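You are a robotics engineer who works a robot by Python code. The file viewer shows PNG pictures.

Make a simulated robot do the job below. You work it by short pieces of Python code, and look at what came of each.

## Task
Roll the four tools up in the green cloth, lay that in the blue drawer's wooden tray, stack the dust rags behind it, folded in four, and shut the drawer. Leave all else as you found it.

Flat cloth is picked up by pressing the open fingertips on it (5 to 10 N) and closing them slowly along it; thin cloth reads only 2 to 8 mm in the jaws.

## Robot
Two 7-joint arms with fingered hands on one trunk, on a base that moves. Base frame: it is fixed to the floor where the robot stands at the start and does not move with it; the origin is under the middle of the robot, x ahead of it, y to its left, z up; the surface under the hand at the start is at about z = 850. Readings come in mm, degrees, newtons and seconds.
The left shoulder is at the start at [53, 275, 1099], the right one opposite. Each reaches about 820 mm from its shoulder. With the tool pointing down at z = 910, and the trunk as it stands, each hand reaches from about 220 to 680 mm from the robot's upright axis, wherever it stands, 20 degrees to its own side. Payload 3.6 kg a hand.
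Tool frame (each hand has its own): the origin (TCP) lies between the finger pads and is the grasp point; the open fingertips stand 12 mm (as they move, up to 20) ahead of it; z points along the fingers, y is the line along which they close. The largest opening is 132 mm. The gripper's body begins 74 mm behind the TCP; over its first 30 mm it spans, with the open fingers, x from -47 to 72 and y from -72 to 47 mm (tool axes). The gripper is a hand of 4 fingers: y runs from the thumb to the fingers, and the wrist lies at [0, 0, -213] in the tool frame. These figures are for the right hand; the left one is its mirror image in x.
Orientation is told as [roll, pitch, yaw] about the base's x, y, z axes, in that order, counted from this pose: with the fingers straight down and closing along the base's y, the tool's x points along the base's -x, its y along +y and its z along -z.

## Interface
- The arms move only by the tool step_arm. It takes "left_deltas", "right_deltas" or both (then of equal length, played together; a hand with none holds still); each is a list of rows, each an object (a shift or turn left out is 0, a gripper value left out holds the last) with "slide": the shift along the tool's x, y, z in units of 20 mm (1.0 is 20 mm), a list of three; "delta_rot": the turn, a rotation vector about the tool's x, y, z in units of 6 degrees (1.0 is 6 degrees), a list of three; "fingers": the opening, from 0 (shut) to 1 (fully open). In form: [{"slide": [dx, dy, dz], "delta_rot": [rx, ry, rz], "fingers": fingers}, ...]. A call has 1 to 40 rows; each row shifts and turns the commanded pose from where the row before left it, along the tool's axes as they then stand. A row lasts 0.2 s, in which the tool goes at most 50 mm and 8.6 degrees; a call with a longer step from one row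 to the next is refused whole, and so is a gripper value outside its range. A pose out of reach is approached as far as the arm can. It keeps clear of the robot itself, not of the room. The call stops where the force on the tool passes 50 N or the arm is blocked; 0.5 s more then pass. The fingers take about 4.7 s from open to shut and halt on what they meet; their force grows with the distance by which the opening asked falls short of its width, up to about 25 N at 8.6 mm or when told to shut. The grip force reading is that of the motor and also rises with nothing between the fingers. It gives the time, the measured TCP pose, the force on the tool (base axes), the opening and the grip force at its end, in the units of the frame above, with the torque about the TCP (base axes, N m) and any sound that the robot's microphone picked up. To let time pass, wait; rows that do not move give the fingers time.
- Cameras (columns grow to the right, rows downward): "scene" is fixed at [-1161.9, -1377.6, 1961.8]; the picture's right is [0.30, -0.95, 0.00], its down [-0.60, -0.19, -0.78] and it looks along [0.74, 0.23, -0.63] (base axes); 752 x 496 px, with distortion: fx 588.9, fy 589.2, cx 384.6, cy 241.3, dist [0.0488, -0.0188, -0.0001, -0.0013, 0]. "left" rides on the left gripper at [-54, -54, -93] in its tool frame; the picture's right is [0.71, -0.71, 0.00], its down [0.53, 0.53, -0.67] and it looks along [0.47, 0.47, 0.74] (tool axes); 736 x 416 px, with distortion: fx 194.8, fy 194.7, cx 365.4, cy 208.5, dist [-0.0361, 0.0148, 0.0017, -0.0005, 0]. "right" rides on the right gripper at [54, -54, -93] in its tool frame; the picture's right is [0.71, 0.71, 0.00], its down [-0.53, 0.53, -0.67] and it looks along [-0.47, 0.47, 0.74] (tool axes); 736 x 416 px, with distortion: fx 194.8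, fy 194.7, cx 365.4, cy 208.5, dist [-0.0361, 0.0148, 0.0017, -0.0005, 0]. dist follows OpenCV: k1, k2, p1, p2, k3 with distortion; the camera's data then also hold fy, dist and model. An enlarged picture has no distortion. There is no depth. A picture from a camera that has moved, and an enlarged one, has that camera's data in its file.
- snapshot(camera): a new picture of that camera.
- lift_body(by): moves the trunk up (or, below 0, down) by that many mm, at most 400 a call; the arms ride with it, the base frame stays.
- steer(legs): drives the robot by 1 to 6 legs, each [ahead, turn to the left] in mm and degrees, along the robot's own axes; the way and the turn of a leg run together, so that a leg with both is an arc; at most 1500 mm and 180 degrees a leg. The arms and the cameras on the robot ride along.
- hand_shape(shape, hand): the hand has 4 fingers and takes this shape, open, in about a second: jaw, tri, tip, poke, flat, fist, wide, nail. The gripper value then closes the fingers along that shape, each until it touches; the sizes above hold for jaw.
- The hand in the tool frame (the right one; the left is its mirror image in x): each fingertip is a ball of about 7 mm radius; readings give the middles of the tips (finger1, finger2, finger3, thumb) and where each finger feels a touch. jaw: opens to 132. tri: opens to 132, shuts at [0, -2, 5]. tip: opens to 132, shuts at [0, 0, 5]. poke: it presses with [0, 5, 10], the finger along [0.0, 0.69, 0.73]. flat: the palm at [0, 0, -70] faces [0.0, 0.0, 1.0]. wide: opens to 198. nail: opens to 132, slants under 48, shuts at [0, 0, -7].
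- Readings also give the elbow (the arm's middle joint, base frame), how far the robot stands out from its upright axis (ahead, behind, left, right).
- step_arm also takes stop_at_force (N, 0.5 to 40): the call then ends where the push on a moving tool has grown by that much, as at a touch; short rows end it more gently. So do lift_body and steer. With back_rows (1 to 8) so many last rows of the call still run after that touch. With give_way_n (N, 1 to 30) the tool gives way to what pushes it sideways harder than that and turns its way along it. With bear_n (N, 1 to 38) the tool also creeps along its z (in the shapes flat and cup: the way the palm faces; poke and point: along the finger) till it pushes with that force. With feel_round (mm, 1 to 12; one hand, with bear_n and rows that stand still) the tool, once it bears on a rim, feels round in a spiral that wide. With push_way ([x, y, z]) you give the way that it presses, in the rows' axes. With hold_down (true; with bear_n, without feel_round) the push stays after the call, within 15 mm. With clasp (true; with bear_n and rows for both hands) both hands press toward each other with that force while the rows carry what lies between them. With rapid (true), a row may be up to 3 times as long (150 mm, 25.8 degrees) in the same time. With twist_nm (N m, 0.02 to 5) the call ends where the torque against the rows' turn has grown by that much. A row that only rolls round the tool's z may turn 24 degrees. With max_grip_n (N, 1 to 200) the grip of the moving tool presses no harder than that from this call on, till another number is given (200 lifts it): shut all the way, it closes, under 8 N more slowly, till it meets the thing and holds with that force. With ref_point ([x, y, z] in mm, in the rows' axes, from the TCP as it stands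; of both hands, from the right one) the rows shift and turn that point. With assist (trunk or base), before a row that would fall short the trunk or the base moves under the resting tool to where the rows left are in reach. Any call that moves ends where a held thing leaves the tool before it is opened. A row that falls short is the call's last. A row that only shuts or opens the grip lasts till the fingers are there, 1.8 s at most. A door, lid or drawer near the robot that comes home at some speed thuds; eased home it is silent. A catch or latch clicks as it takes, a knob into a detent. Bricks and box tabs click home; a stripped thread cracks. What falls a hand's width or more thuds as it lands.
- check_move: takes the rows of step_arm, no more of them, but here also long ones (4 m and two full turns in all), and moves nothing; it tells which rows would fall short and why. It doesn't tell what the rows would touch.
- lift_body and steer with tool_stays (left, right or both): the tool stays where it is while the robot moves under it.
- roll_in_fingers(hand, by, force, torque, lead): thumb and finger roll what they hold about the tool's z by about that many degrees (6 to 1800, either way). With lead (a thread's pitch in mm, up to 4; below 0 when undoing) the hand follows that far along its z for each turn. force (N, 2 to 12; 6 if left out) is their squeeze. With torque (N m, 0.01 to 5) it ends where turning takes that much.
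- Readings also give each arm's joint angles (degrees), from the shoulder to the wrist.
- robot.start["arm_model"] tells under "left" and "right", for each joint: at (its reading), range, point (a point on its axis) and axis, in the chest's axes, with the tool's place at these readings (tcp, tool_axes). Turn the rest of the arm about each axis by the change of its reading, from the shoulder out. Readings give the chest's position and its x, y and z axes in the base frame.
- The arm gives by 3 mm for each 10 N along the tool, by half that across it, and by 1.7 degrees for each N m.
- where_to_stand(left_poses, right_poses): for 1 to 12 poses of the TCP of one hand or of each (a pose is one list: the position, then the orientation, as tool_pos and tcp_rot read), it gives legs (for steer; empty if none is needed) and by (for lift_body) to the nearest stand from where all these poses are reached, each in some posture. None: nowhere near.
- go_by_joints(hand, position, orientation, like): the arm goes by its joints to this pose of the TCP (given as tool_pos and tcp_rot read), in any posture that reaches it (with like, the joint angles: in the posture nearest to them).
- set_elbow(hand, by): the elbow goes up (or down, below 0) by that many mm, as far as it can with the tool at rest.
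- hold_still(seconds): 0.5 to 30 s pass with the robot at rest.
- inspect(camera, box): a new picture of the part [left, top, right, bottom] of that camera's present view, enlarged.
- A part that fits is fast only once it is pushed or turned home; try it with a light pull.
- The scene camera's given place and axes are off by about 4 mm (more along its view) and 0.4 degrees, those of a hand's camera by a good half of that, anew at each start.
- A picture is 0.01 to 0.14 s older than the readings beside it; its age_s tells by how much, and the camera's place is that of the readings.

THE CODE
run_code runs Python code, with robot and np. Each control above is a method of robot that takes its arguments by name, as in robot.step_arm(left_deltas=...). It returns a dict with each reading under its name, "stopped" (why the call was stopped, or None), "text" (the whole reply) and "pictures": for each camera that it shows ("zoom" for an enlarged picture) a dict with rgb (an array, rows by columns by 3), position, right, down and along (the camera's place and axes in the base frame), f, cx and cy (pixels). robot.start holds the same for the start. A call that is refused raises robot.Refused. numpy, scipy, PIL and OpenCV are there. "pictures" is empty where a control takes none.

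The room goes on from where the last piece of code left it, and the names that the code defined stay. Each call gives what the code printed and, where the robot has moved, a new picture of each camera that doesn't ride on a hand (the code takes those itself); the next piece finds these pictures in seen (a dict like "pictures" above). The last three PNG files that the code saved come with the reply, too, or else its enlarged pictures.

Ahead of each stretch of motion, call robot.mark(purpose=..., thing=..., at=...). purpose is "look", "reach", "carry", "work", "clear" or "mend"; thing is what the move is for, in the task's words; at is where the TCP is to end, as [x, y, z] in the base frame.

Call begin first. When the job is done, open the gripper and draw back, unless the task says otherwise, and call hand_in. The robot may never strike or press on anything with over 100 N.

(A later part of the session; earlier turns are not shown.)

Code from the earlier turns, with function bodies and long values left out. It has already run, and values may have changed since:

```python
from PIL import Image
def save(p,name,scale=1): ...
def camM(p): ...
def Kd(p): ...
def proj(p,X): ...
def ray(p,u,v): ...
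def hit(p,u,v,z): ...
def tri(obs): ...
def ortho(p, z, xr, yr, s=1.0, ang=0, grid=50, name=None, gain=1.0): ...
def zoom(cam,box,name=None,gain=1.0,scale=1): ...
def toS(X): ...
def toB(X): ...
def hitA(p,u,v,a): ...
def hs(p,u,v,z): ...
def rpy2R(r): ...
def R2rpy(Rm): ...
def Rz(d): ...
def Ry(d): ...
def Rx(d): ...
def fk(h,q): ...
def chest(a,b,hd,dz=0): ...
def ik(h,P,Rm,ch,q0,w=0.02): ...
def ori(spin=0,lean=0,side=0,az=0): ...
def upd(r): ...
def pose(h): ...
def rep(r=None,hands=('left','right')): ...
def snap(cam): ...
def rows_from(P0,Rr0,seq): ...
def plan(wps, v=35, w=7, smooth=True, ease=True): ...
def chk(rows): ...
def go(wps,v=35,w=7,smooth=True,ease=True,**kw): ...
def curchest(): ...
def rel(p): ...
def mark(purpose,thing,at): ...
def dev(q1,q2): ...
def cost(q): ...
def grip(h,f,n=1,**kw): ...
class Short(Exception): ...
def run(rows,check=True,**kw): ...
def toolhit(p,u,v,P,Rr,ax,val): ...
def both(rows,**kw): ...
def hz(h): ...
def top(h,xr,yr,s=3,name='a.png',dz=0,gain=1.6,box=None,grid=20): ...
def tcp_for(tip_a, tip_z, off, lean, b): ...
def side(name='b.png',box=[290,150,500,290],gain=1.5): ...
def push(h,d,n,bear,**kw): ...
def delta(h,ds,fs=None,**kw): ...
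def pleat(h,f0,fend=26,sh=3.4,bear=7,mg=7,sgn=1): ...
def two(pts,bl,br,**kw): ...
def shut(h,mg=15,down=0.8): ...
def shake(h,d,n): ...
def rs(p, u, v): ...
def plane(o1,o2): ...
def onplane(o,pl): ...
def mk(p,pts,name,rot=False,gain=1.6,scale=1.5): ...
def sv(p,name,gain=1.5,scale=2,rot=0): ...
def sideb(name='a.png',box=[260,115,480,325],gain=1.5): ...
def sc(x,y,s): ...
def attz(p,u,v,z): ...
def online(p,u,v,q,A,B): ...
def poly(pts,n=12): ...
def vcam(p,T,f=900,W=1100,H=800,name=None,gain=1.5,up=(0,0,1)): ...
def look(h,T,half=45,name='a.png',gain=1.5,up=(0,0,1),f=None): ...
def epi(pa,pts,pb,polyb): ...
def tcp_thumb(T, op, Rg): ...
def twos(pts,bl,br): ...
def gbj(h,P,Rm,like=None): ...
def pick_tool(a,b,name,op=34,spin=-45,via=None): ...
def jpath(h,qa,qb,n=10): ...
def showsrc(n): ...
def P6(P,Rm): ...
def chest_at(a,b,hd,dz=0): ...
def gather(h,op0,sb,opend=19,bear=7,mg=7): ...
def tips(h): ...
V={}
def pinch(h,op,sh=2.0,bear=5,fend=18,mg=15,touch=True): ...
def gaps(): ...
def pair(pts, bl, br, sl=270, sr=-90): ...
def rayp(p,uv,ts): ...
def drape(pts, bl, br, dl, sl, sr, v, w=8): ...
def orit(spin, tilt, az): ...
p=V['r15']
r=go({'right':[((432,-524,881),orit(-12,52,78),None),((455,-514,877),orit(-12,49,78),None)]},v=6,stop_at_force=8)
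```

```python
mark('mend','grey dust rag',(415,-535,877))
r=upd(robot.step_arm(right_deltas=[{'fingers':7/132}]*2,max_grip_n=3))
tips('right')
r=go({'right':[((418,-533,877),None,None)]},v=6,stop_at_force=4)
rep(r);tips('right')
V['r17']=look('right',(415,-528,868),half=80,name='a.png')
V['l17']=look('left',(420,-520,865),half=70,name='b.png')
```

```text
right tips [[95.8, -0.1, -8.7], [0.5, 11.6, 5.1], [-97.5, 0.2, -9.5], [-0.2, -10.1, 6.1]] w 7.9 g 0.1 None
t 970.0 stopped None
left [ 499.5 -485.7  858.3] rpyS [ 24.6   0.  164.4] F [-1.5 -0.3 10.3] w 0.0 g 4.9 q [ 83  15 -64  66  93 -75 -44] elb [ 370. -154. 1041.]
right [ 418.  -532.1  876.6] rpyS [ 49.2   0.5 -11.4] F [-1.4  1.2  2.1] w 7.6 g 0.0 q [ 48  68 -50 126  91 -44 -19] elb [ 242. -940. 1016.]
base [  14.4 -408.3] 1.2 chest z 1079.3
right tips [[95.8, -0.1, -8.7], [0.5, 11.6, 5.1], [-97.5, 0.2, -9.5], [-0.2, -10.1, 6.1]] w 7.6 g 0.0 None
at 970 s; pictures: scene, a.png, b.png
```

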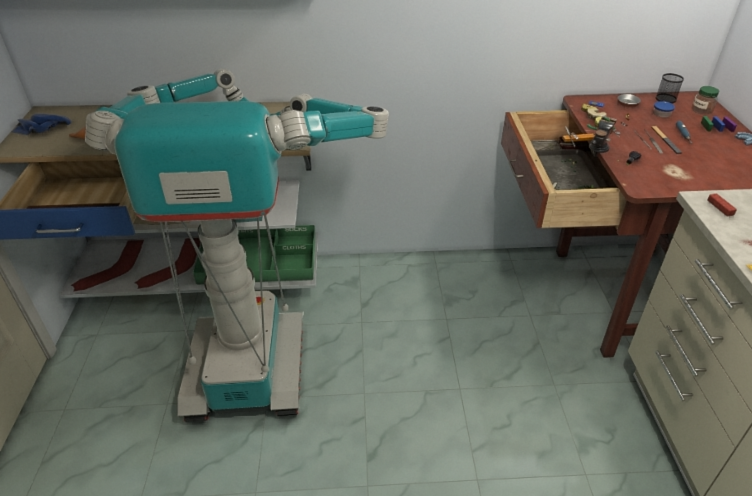

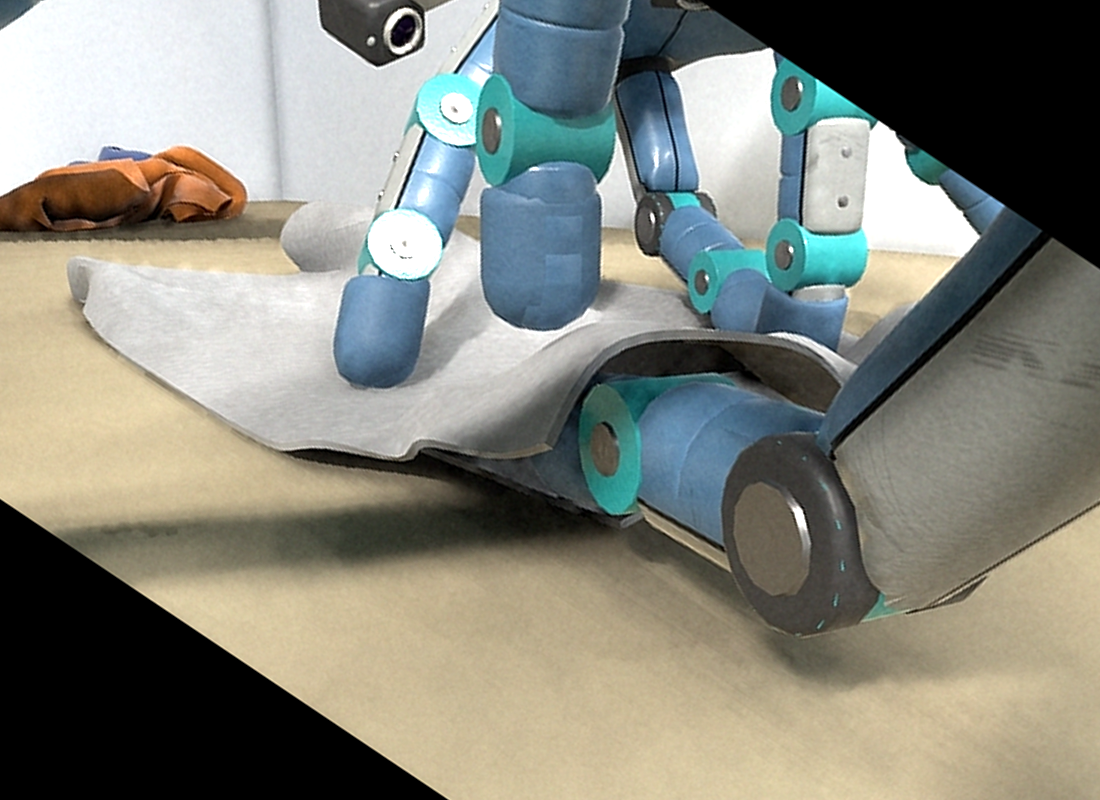

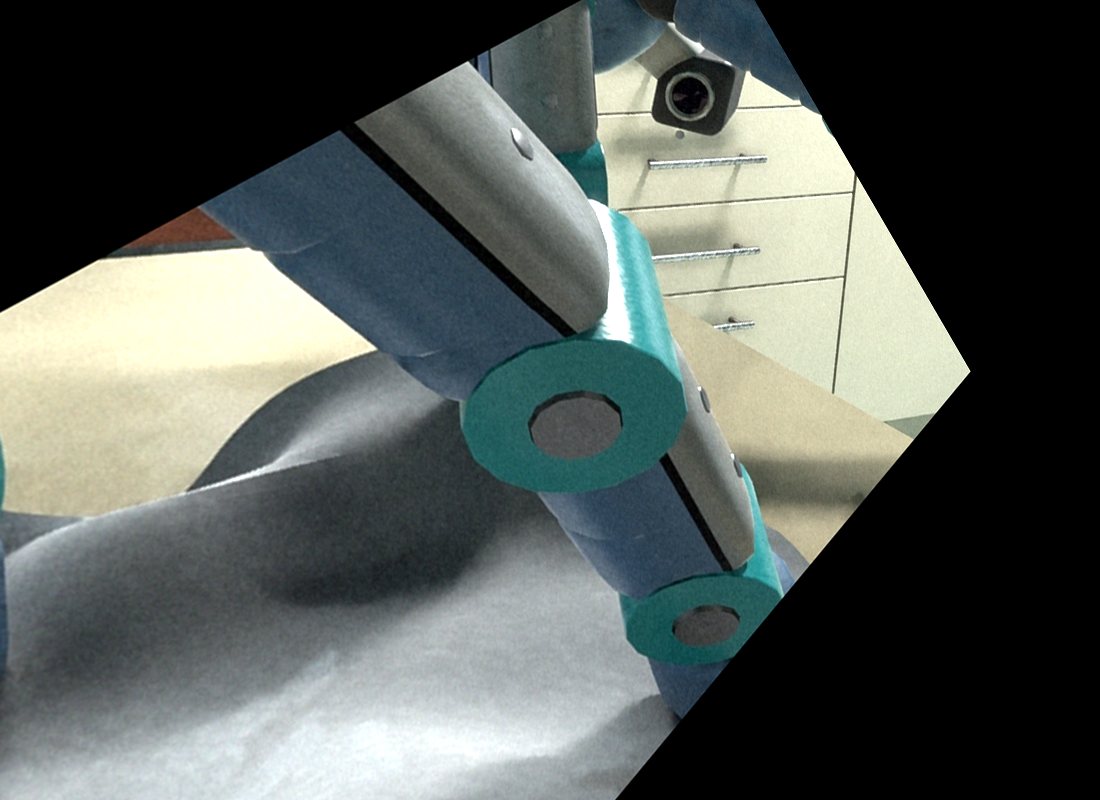

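```python
p=V['r17']
for uv,z in [((85,312),856),((180,385),856),((290,450),856),((410,458),858),((550,447),868),((550,447),864),((625,525),854),((430,452),854)]:
    print(uv,hs(p,*uv,z).round())
print(toS(p['position']))
top('right',(370,570),(-570,-270),s=3,name='a.png',dz=3)
```

```text
(85, 312) [ 398. -328.  856.]
(180, 385) [ 393. -438.  856.]
(290, 450) [ 394. -491.  856.]
(410, 458) [ 404. -511.  858.]
(550, 447) [ 403. -545.  868.]
(550, 447) [ 411. -534.  864.]
(625, 525) [ 418. -539.  854.]
(430, 452) [ 414. -498.  854.]
[ 345.3 -624.9  897.4]
at 970 s; pictures: a.png
```

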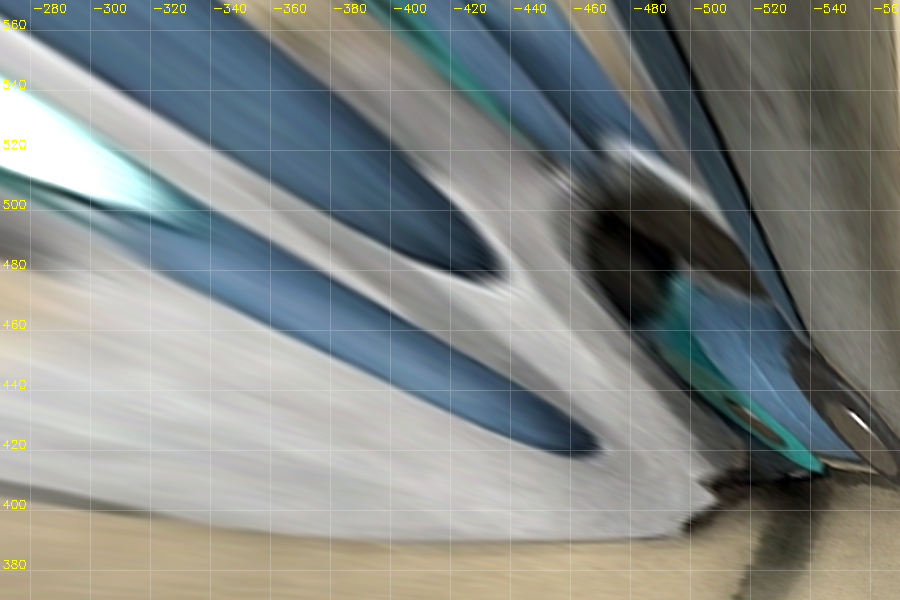

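```python
mark('mend','grey dust rag',(432,-532,877))
r=upd(robot.step_arm(right_deltas=[{'fingers':0},{}],max_grip_n=1.5))
r=go({'left':[((497,-478,885),None,None),((490,-450,925),orit(172,15,262),None)],'right':[((420,-532,877),None,None),((433,-532,877),None,None)]},v=18)
rep(r);tips('right')
V['r18']=look('right',(430,-520,868),half=80,name='a.png')
V['l18']=top('left',(370,570),(-570,-270),s=3,name='b.png',dz=4)
```

```text
t 974.6 stopped None
left [ 491.4 -449.2  919.6] rpyS [ 14.9   0.1 172.1] F [2.  0.1 0.4] w 0.0 g 2.8 q [ 90  21 -64  76  92 -84 -27] elb [ 377. -135. 1090.]
right [ 432.2 -532.4  877. ] rpyS [ 49.1   0.5 -11.5] F [-1.7  0.9  2.1] w 0.0 g 1.6 q [ 49  66 -50 123  93 -45 -21] elb [ 248. -936. 1015.]
base [  14.4 -408.3] 1.2 chest z 1079.5
right tips [[90.4, 0.8, -4.9], [0.1, 6.8, 10.0], [-92.2, -0.4, -5.8], [0.0, -3.3, 6.2]] w 0.0 g 1.6 None
at 975 s; pictures: scene, a.png, b.png
```

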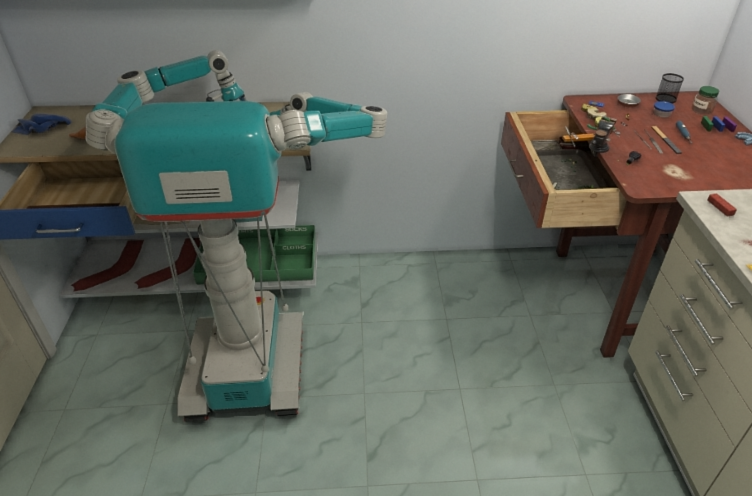

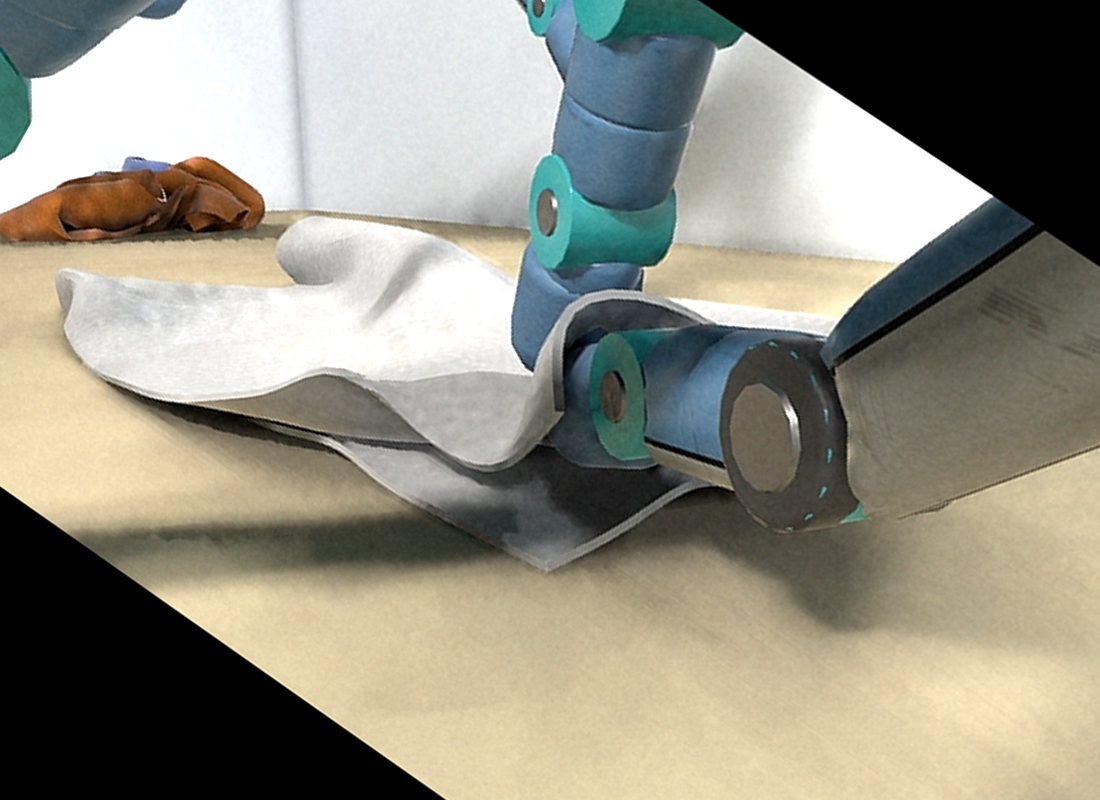

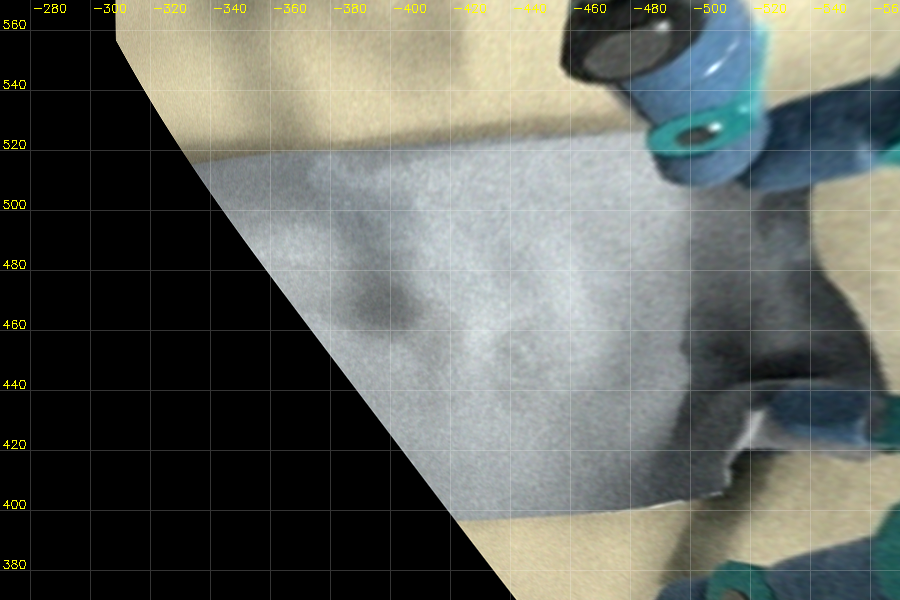

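```python
mark('clear','grey dust rag',(420,-590,930))
r=upd(robot.step_arm(right_deltas=[{'fingers':9/132}]*2,max_grip_n=3))
r=go({'right':[((414,-556,876),None,None),((410,-575,885),None,None),((425,-590,930),orit(-5,35,85),None)]},v=[9,15,25])
rep(r)
V['r19']=look('right',(440,-500,860),half=80,name='a.png')
V['l19']=top('left',(370,570),(-570,-270),s=3,name='b.png',dz=4)
V['r19t']=top('right',(370,570),(-570,-250),s=3,name='c.png',dz=4)
```

```text
t 977.7 stopped None
left [ 491.5 -449.1  920. ] rpyS [ 14.9   0.1 172.2] F [ 2.  -0.   0.3] w 0.0 g 3.3 q [ 90  21 -64  76  92 -85 -27] elb [ 377. -135. 1090.]
right [ 424.9 -590.3  930.6] rpyS [35.  -0.1 -5.3] F [-1.1  0.7  1.7] w 10.4 g 0.0 q [ 58  74 -46 122 105 -65 -26] elb [ 247. -947. 1073.]
base [  14.4 -408.3] 1.2 chest z 1079.5
at 978 s; pictures: scene, a.png, b.png, c.png
```

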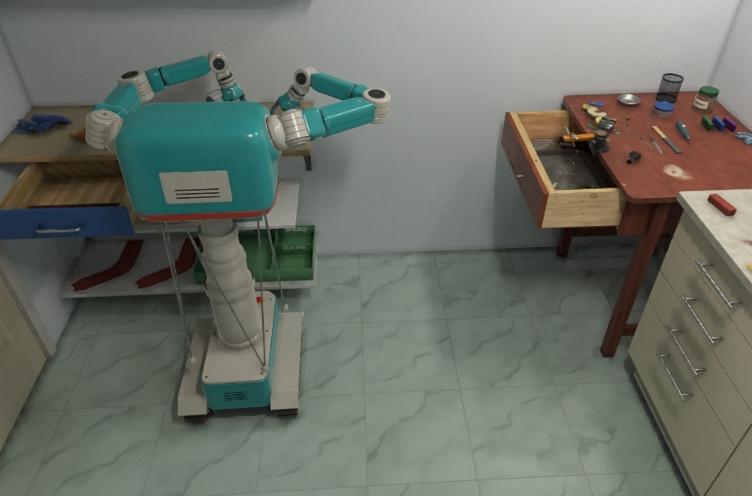

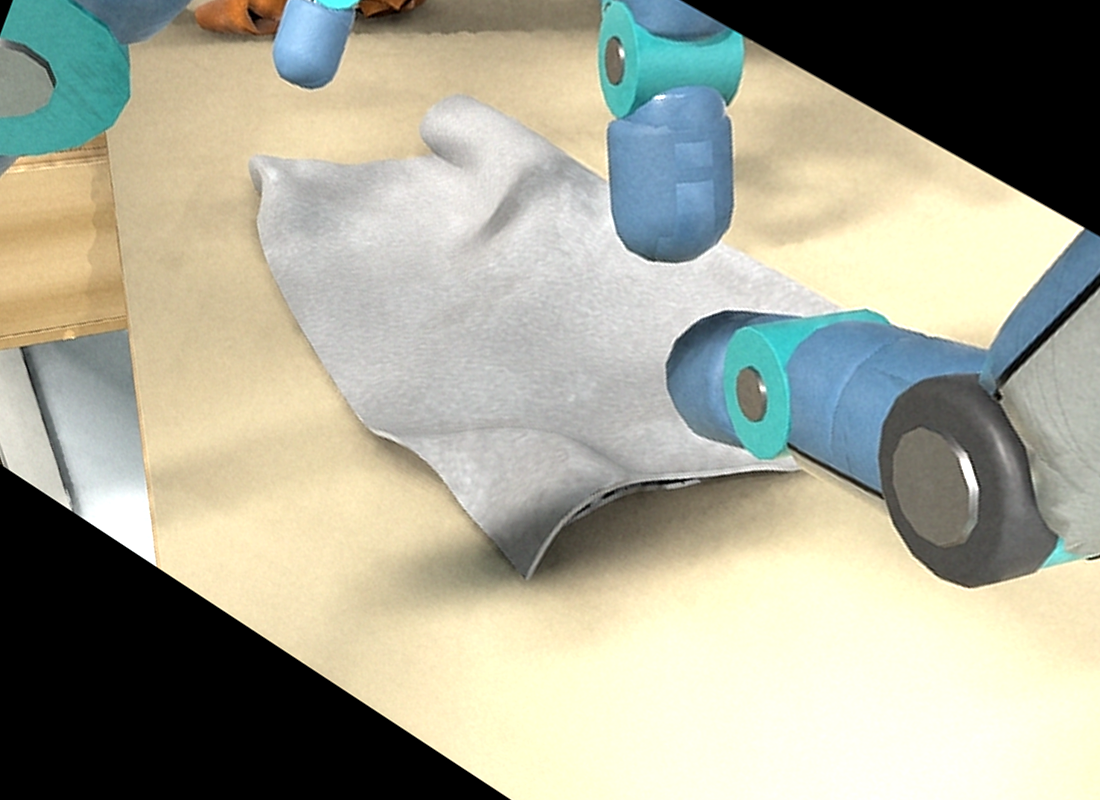

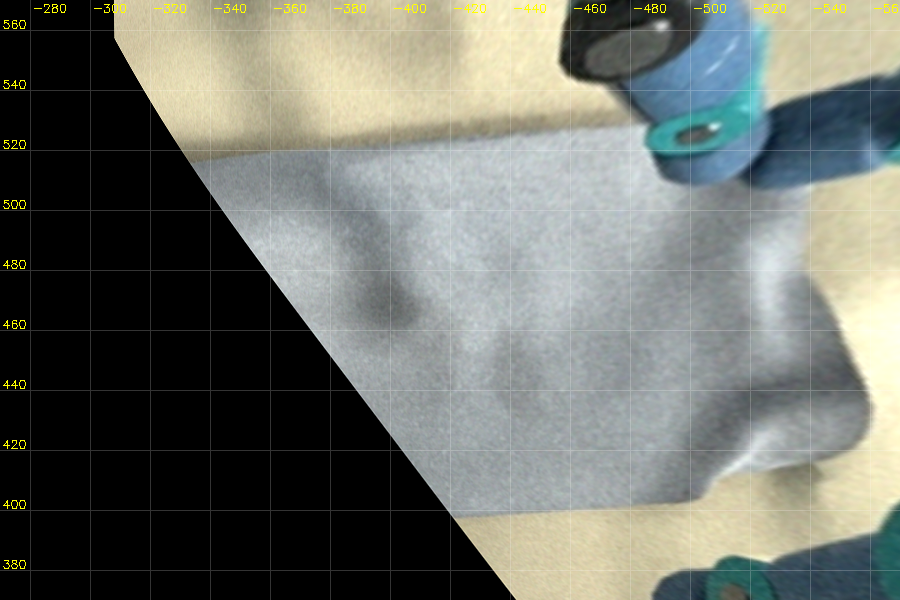

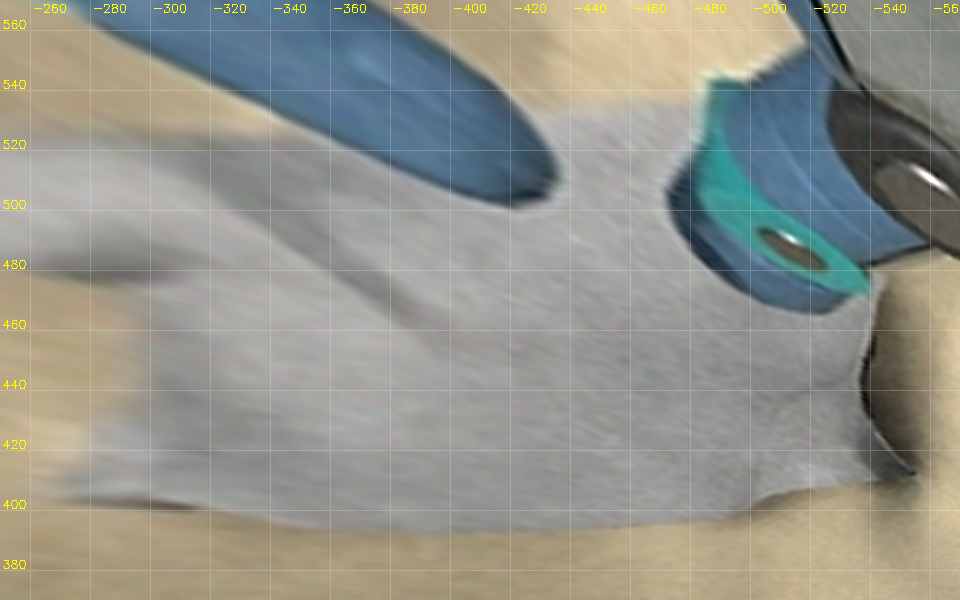

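```python
p=V['r19']
for uv,z in [((262,205),855),((252,157),872),((527,578),854),((430,160),855),((422,130),868)]:
    print(uv,hs(p,*uv,z).round())
mark('reach','grey dust rag',(463,-411,866))
Rl=ori(184)
r=go({'left':[((470,-420,905),Rl,68),((463,-411,884),Rl,68)]},v=12,w=5)
r=grip('left',68,1)
rep(r);tips('left')
V['r20']=look('right',(463,-411,860),half=70,name='a.png')
V['l20']=top('left',(370,570),(-570,-270),s=3,name='b.png',dz=4)
```

```text
(262, 205) [ 400. -318.  855.]
(252, 157) [ 400. -314.  872.]
(527, 578) [ 414. -550.  854.]
(430, 160) [ 474. -288.  855.]
(422, 130) [ 472. -288.  868.]
t 979.7 stopped None
left [ 463.2 -410.8  883.5] rpyS [  -0.3    0.2 -175.8] F [ 1.8 -0.   0.3] w 68.8 g 0.1 q [ 92  22 -72  84  89 -91  -7] elb [ 376. -135. 1097.]
right [ 424.9 -590.2  930.3] rpyS [35.1 -0.1 -5.3] F [-1.3  0.8  1.7] w 10.4 g 0.0 q [ 58  74 -46 122 105 -65 -26] elb [ 247. -947. 1073.]
base [  14.4 -408.3] 1.2 chest z 1080.3
left tips [[-96.9, 0.5, -9.4], [0.2, 40.6, 5.1], [96.5, -0.4, -8.5], [0.1, -41.1, 4.5]] w 68.8 g 0.1 None
at 980 s; pictures: scene, a.png, b.png
```

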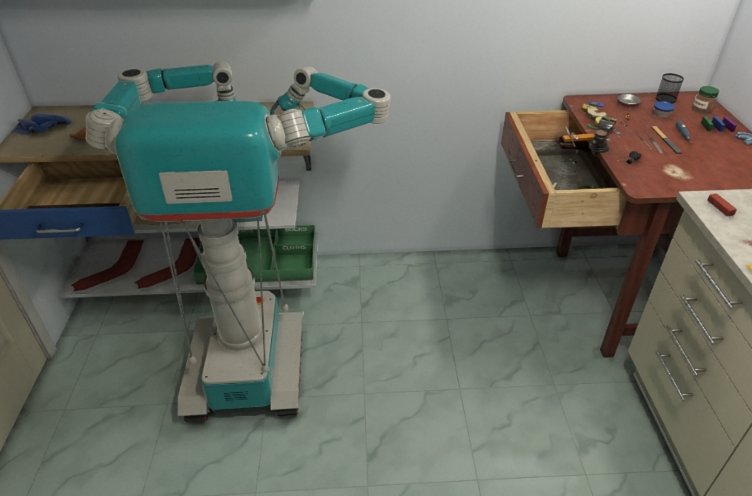

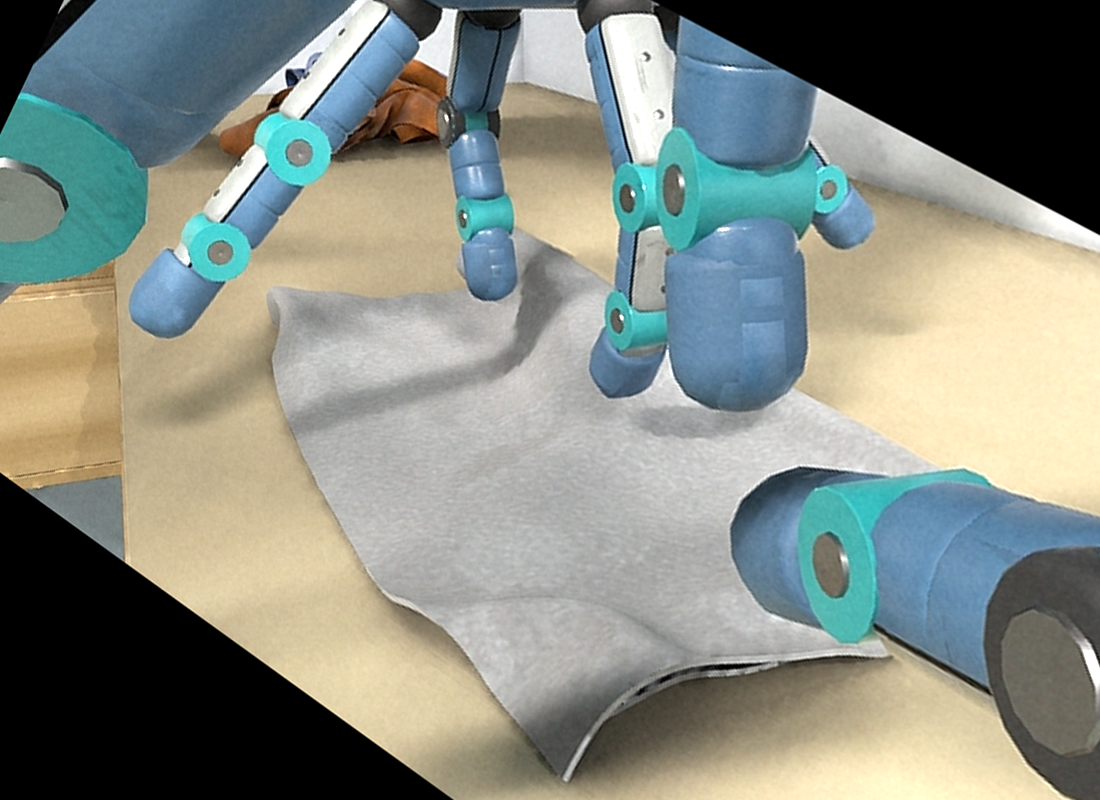

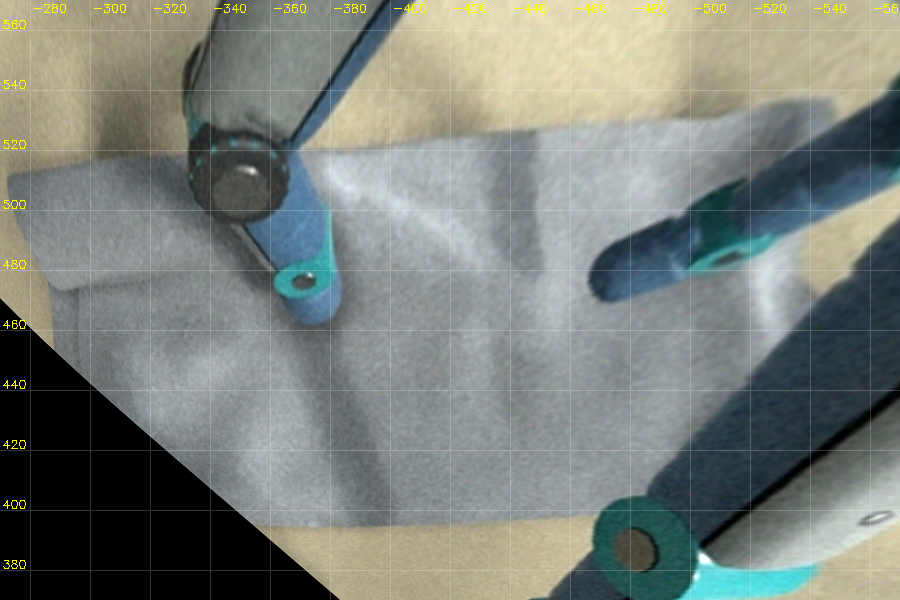

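```python
r=go({'left':[((461,-413,869),None,None)]},v=12)
r=pinch('left',68,sh=2,bear=5,mg=12)
rep(r,hands=('left',));tips('left')
V['r21']=look('right',(463,-430,870),half=70,name='a.png')
V['l21']=look('left',(463,-440,870),half=110,name='b.png')
```

```text
touch z 861.2 None
pleat [ 462.5 -436.1  858.6] [1.8 3.  6.1] None
left shut gap 15.6 w 15.8 g 12.6 None
[ 462.5 -436.6  858.4] [1.8 3.5 8.5] None
t 986.7 stopped None
left [ 462.5 -436.6  858.4] rpyS [  -0.5    0.3 -175.8] F [1.8 3.5 8.5] w 15.8 g 12.6 q [ 91  16 -74  78  87 -89  -7] elb [ 375. -163. 1081.]
base [  14.4 -408.3] 1.2 chest z 1080.4
left tips [[-75.6, -0.7, 4.2], [0.2, 4.7, -0.5], [81.2, -0.5, 1.9], [-0.2, -10.9, 1.9]] w 15.8 g 12.6 None
at 987 s; pictures: scene, a.png, b.png
```

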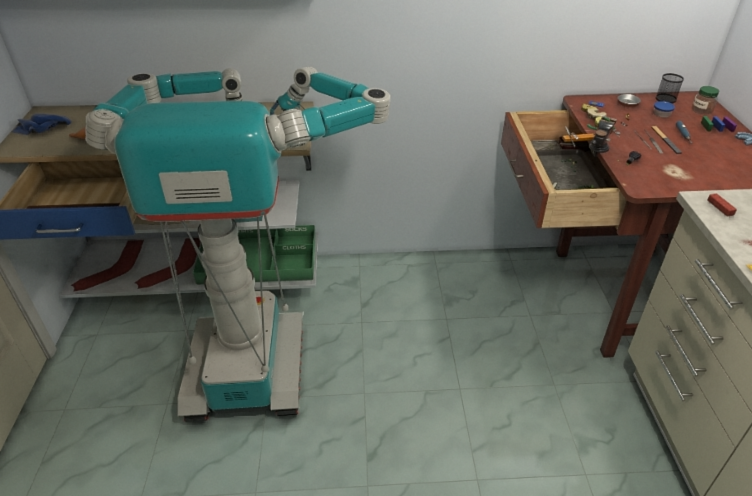

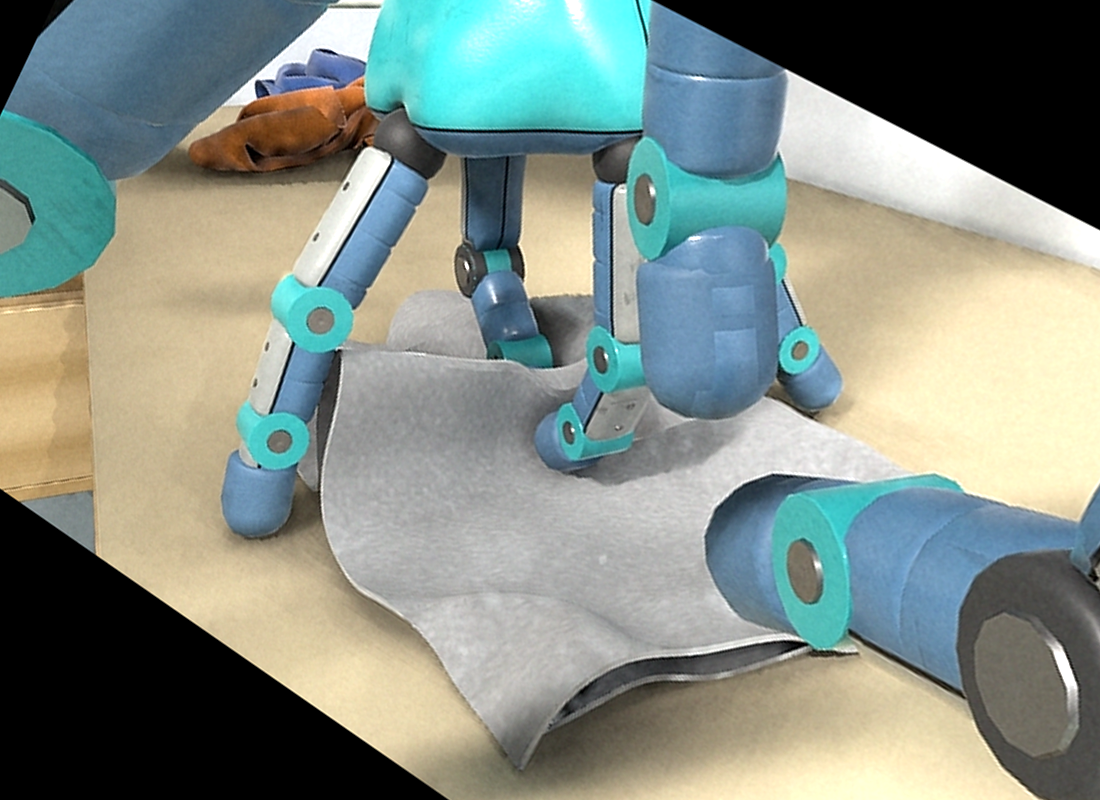

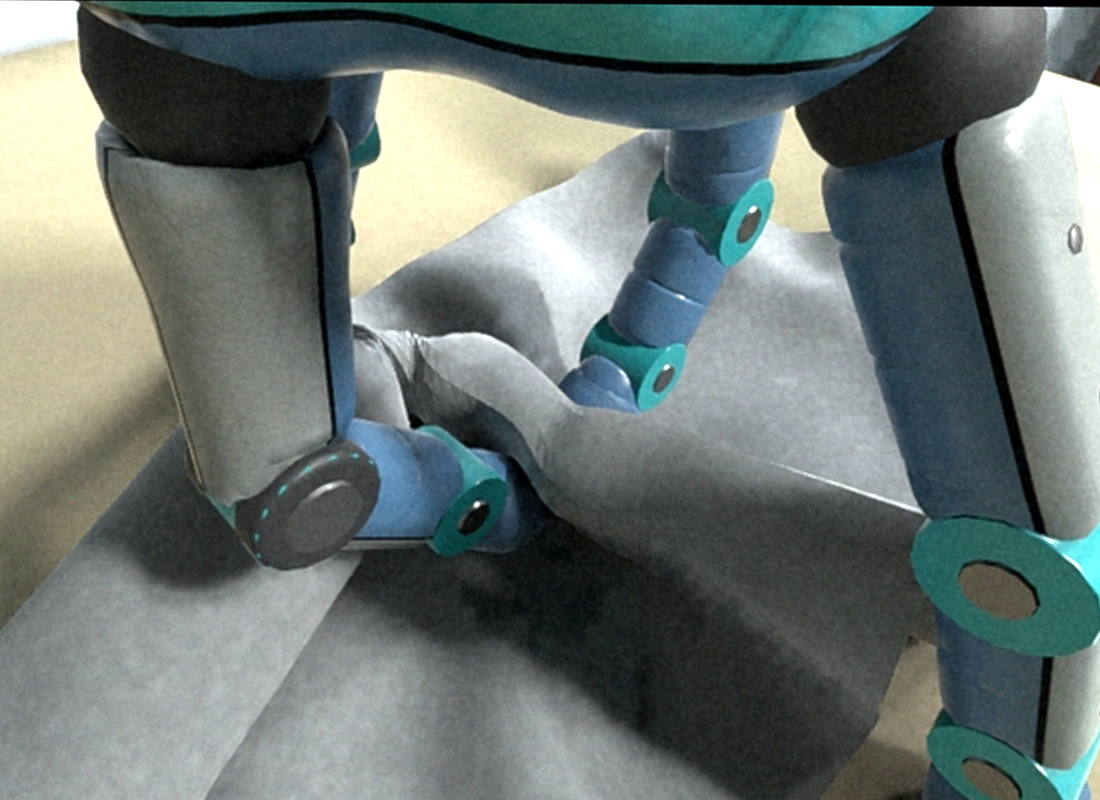

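```python
mark('work','grey dust rag',(462,-425,1000))
r=go({'left':[((462,-434,880),None,None),((462,-425,940),None,None)]},v=[10,18])
rep(r,hands=('left',));tips('left')
V['r22']=look('right',(463,-430,900),half=80,name='a.png')
V['l22']=look('left',(463,-430,900),half=110,name='b.png')
```

```text
t 988.6 stopped None
left [ 462.2 -425.1  936.6] rpyS [  -0.3    0.2 -175.8] F [1.9 0.  0.2] w 13.7 g 11.8 q [ 96  20 -68  80  92 -96  -7] elb [ 375. -151. 1122.]
base [  14.4 -408.3] 1.2 chest z 1080.2
left tips [[-75.6, -0.7, 4.2], [0.3, 4.8, 1.0], [81.2, -0.5, 1.9], [0.7, -9.0, 2.6]] w 13.7 g 11.8 None
at 989 s; pictures: scene, a.png, b.png
```

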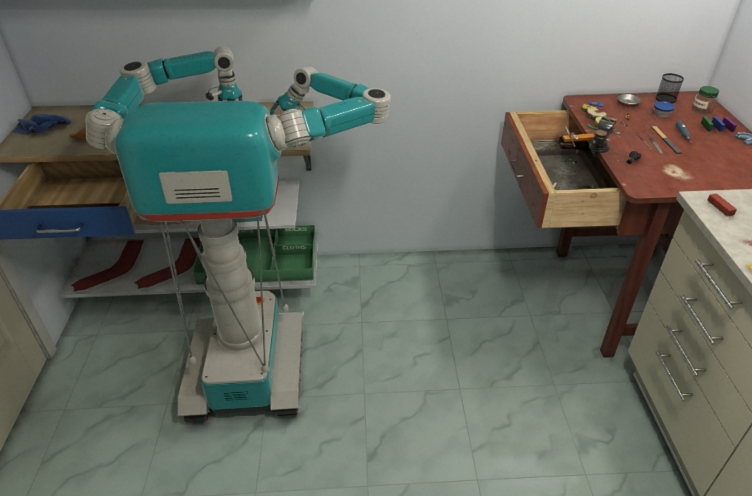

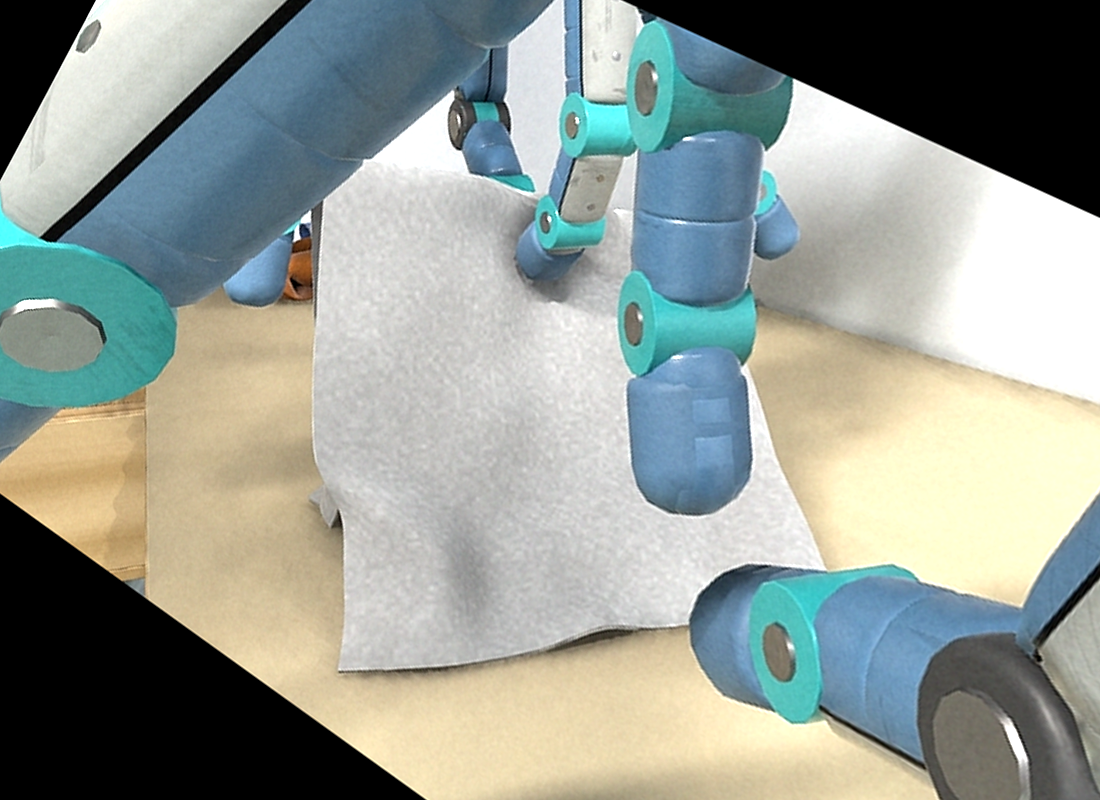

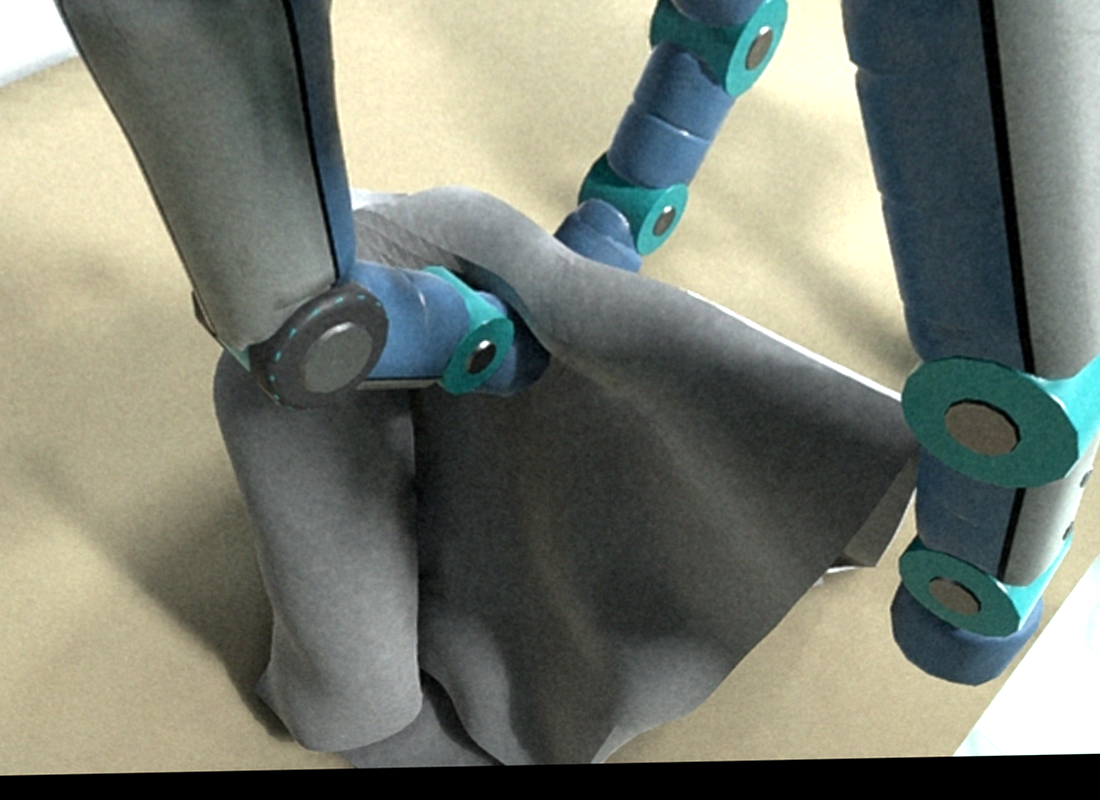

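```python
mark('carry','grey dust rag',(440,-390,1000))
r=go({'left':[((460,-420,975),None,None),((440,-390,1000),ori(182),None)]},v=20)
rep(r,hands=('left',));tips('left')
V['r23']=look('right',(440,-390,950),half=80,name='a.png')
V['l23']=look('left',(440,-390,950),half=120,name='b.png')
```

```text
t 990.5 stopped None
left [ 440.  -390.  1000.5] rpyS [  -0.1   -0.3 -178. ] F [ 1.8 -0.1  0.3] w 13.7 g 11.9 q [ 100   28  -63   89   99 -101   -6] elb [ 371. -115. 1155.]
base [  14.4 -408.3] 1.2 chest z 1078.3
left tips [[-75.6, -0.7, 4.2], [0.3, 4.8, 1.0], [81.2, -0.5, 1.9], [-0.2, -10.4, 2.8]] w 13.7 g 11.9 None
at 992 s; pictures: scene, a.png, b.png
```

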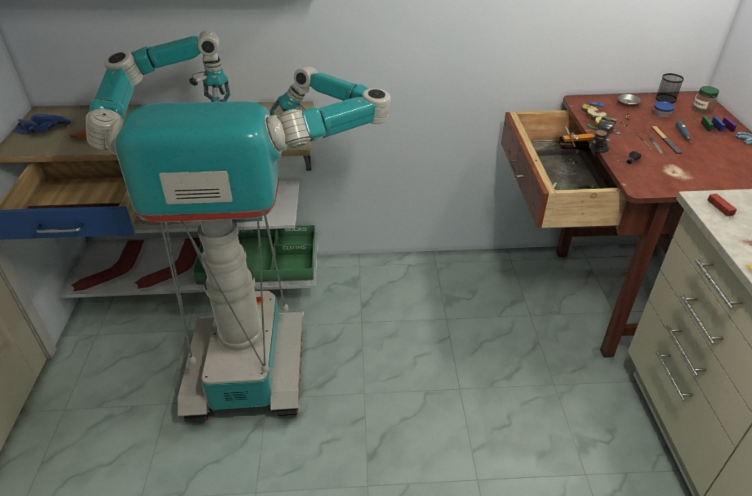

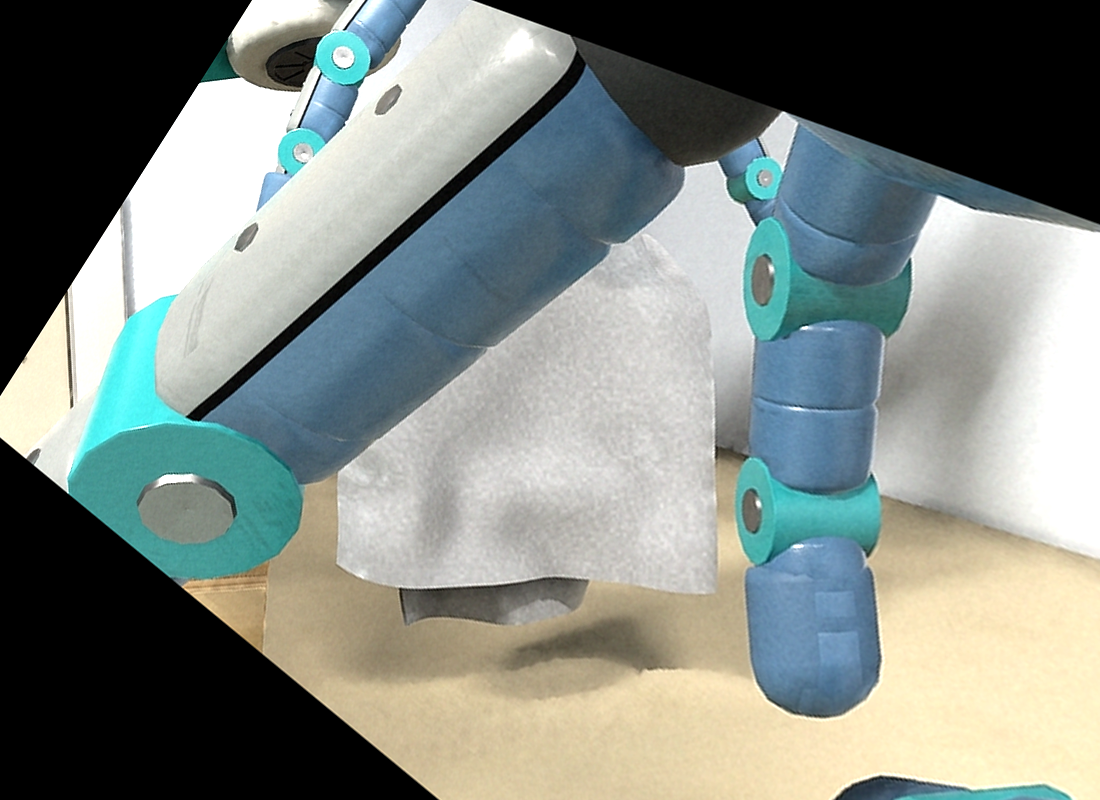

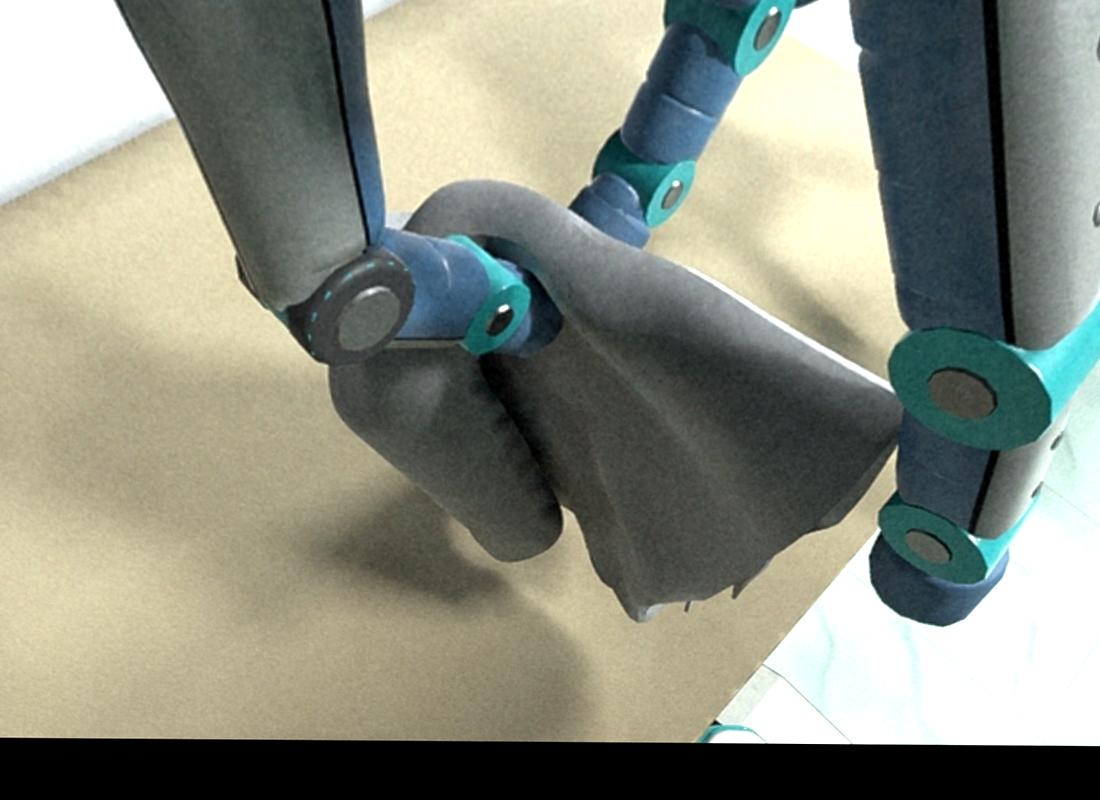

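```python
def hitB(p,u,v,b):
    c,r=ray(p,u,v);c=toS(c);r=toS(r);return c+r*(b-c[1])/r[1]
p=V['r23']
for uv,b in [((338,568),-405),((715,592),-405),((338,568),-425),((715,592),-425),((403,622),-380),((580,608),-380),((403,622),-360)]:
    print(uv,b,hitB(p,*uv,b).round())
def chk(wps,**kw):
    rows=plan(wps,**kw);n=len(next(iter(rows.values())))
    t=robot.check_move(**{k:v[:40] for k,v in rows.items()})['text'];print(n,t[:600]);return rows
path=[((425,-150,990),orit(180,8,270),None),((320,-10,980),orit(180,20,270),None),((252,15,930),orit(180,26,270),None)]
lay=[((250,15,835),orit(180,26,270),None),((252,70,808),orit(180,30,270),None),((258,135,763),orit(180,36,270),None)]
chk({'left':path+lay},v=45)
```

```text
(338, 568) -405 [ 374. -405.  905.]
(715, 592) -405 [ 490. -405.  890.]
(338, 568) -425 [ 373. -425.  910.]
(715, 592) -425 [ 481. -425.  896.]
(403, 622) -380 [ 395. -380.  880.]
(580, 608) -380 [ 453. -380.  880.]
(403, 622) -360 [ 397. -360.  874.]
18 every row is in reach
left fingertips at the last pose, as now bent (base frame): [[125.0, 188.0, 757.0], [197.0, 213.0, 763.0], [273.0, 245.0, 760.0], [193.0, 223.0, 752.0]]
at 992 s; pictures: scene
```

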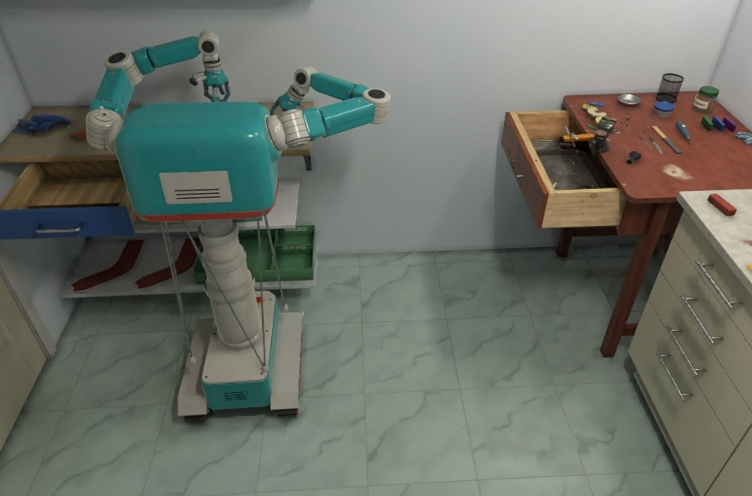

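```python
mark('carry','grey dust rag',(258,135,763))
path=[((425,-150,1000),orit(180,8,270),None),((310,-10,992),orit(180,20,270),None),((252,20,920),orit(180,26,270),None)]
r=go({'left':path},v=38)
rep(r,hands=('left',));tips('left')
V['l24']=look('left',(255,20,800),half=120,name='a.png',up=(1,0,0))
p=snap('left');Image.fromarray(np.clip(p['rgb']*1.5,0,255).astype(np.uint8)).resize((1472,832),Image.LANCZOS).save('b.png')
V['s24']=zoom('scene',[0,110,180,240],'c.png',gain=1.5)
```

```text
t 995.3 stopped None
left [252.7  20.5 918.3] rpyS [  26.1    0.  -179.9] F [ 1.7 -0.5  0.8] w 13.3 g 11.7 q [ 47 130 -66 129 140 -58 -96] elb [  -2.  133. 1249.]
base [  14.4 -408.3] 1.2 chest z 1080.8
left tips [[-75.6, -0.7, 4.2], [0.3, 4.8, 1.0], [83.1, 0.1, 0.6], [0.2, -8.8, 2.5]] w 13.3 g 11.7 None
at 997 s; pictures: scene, a.png, b.png, c.png
```

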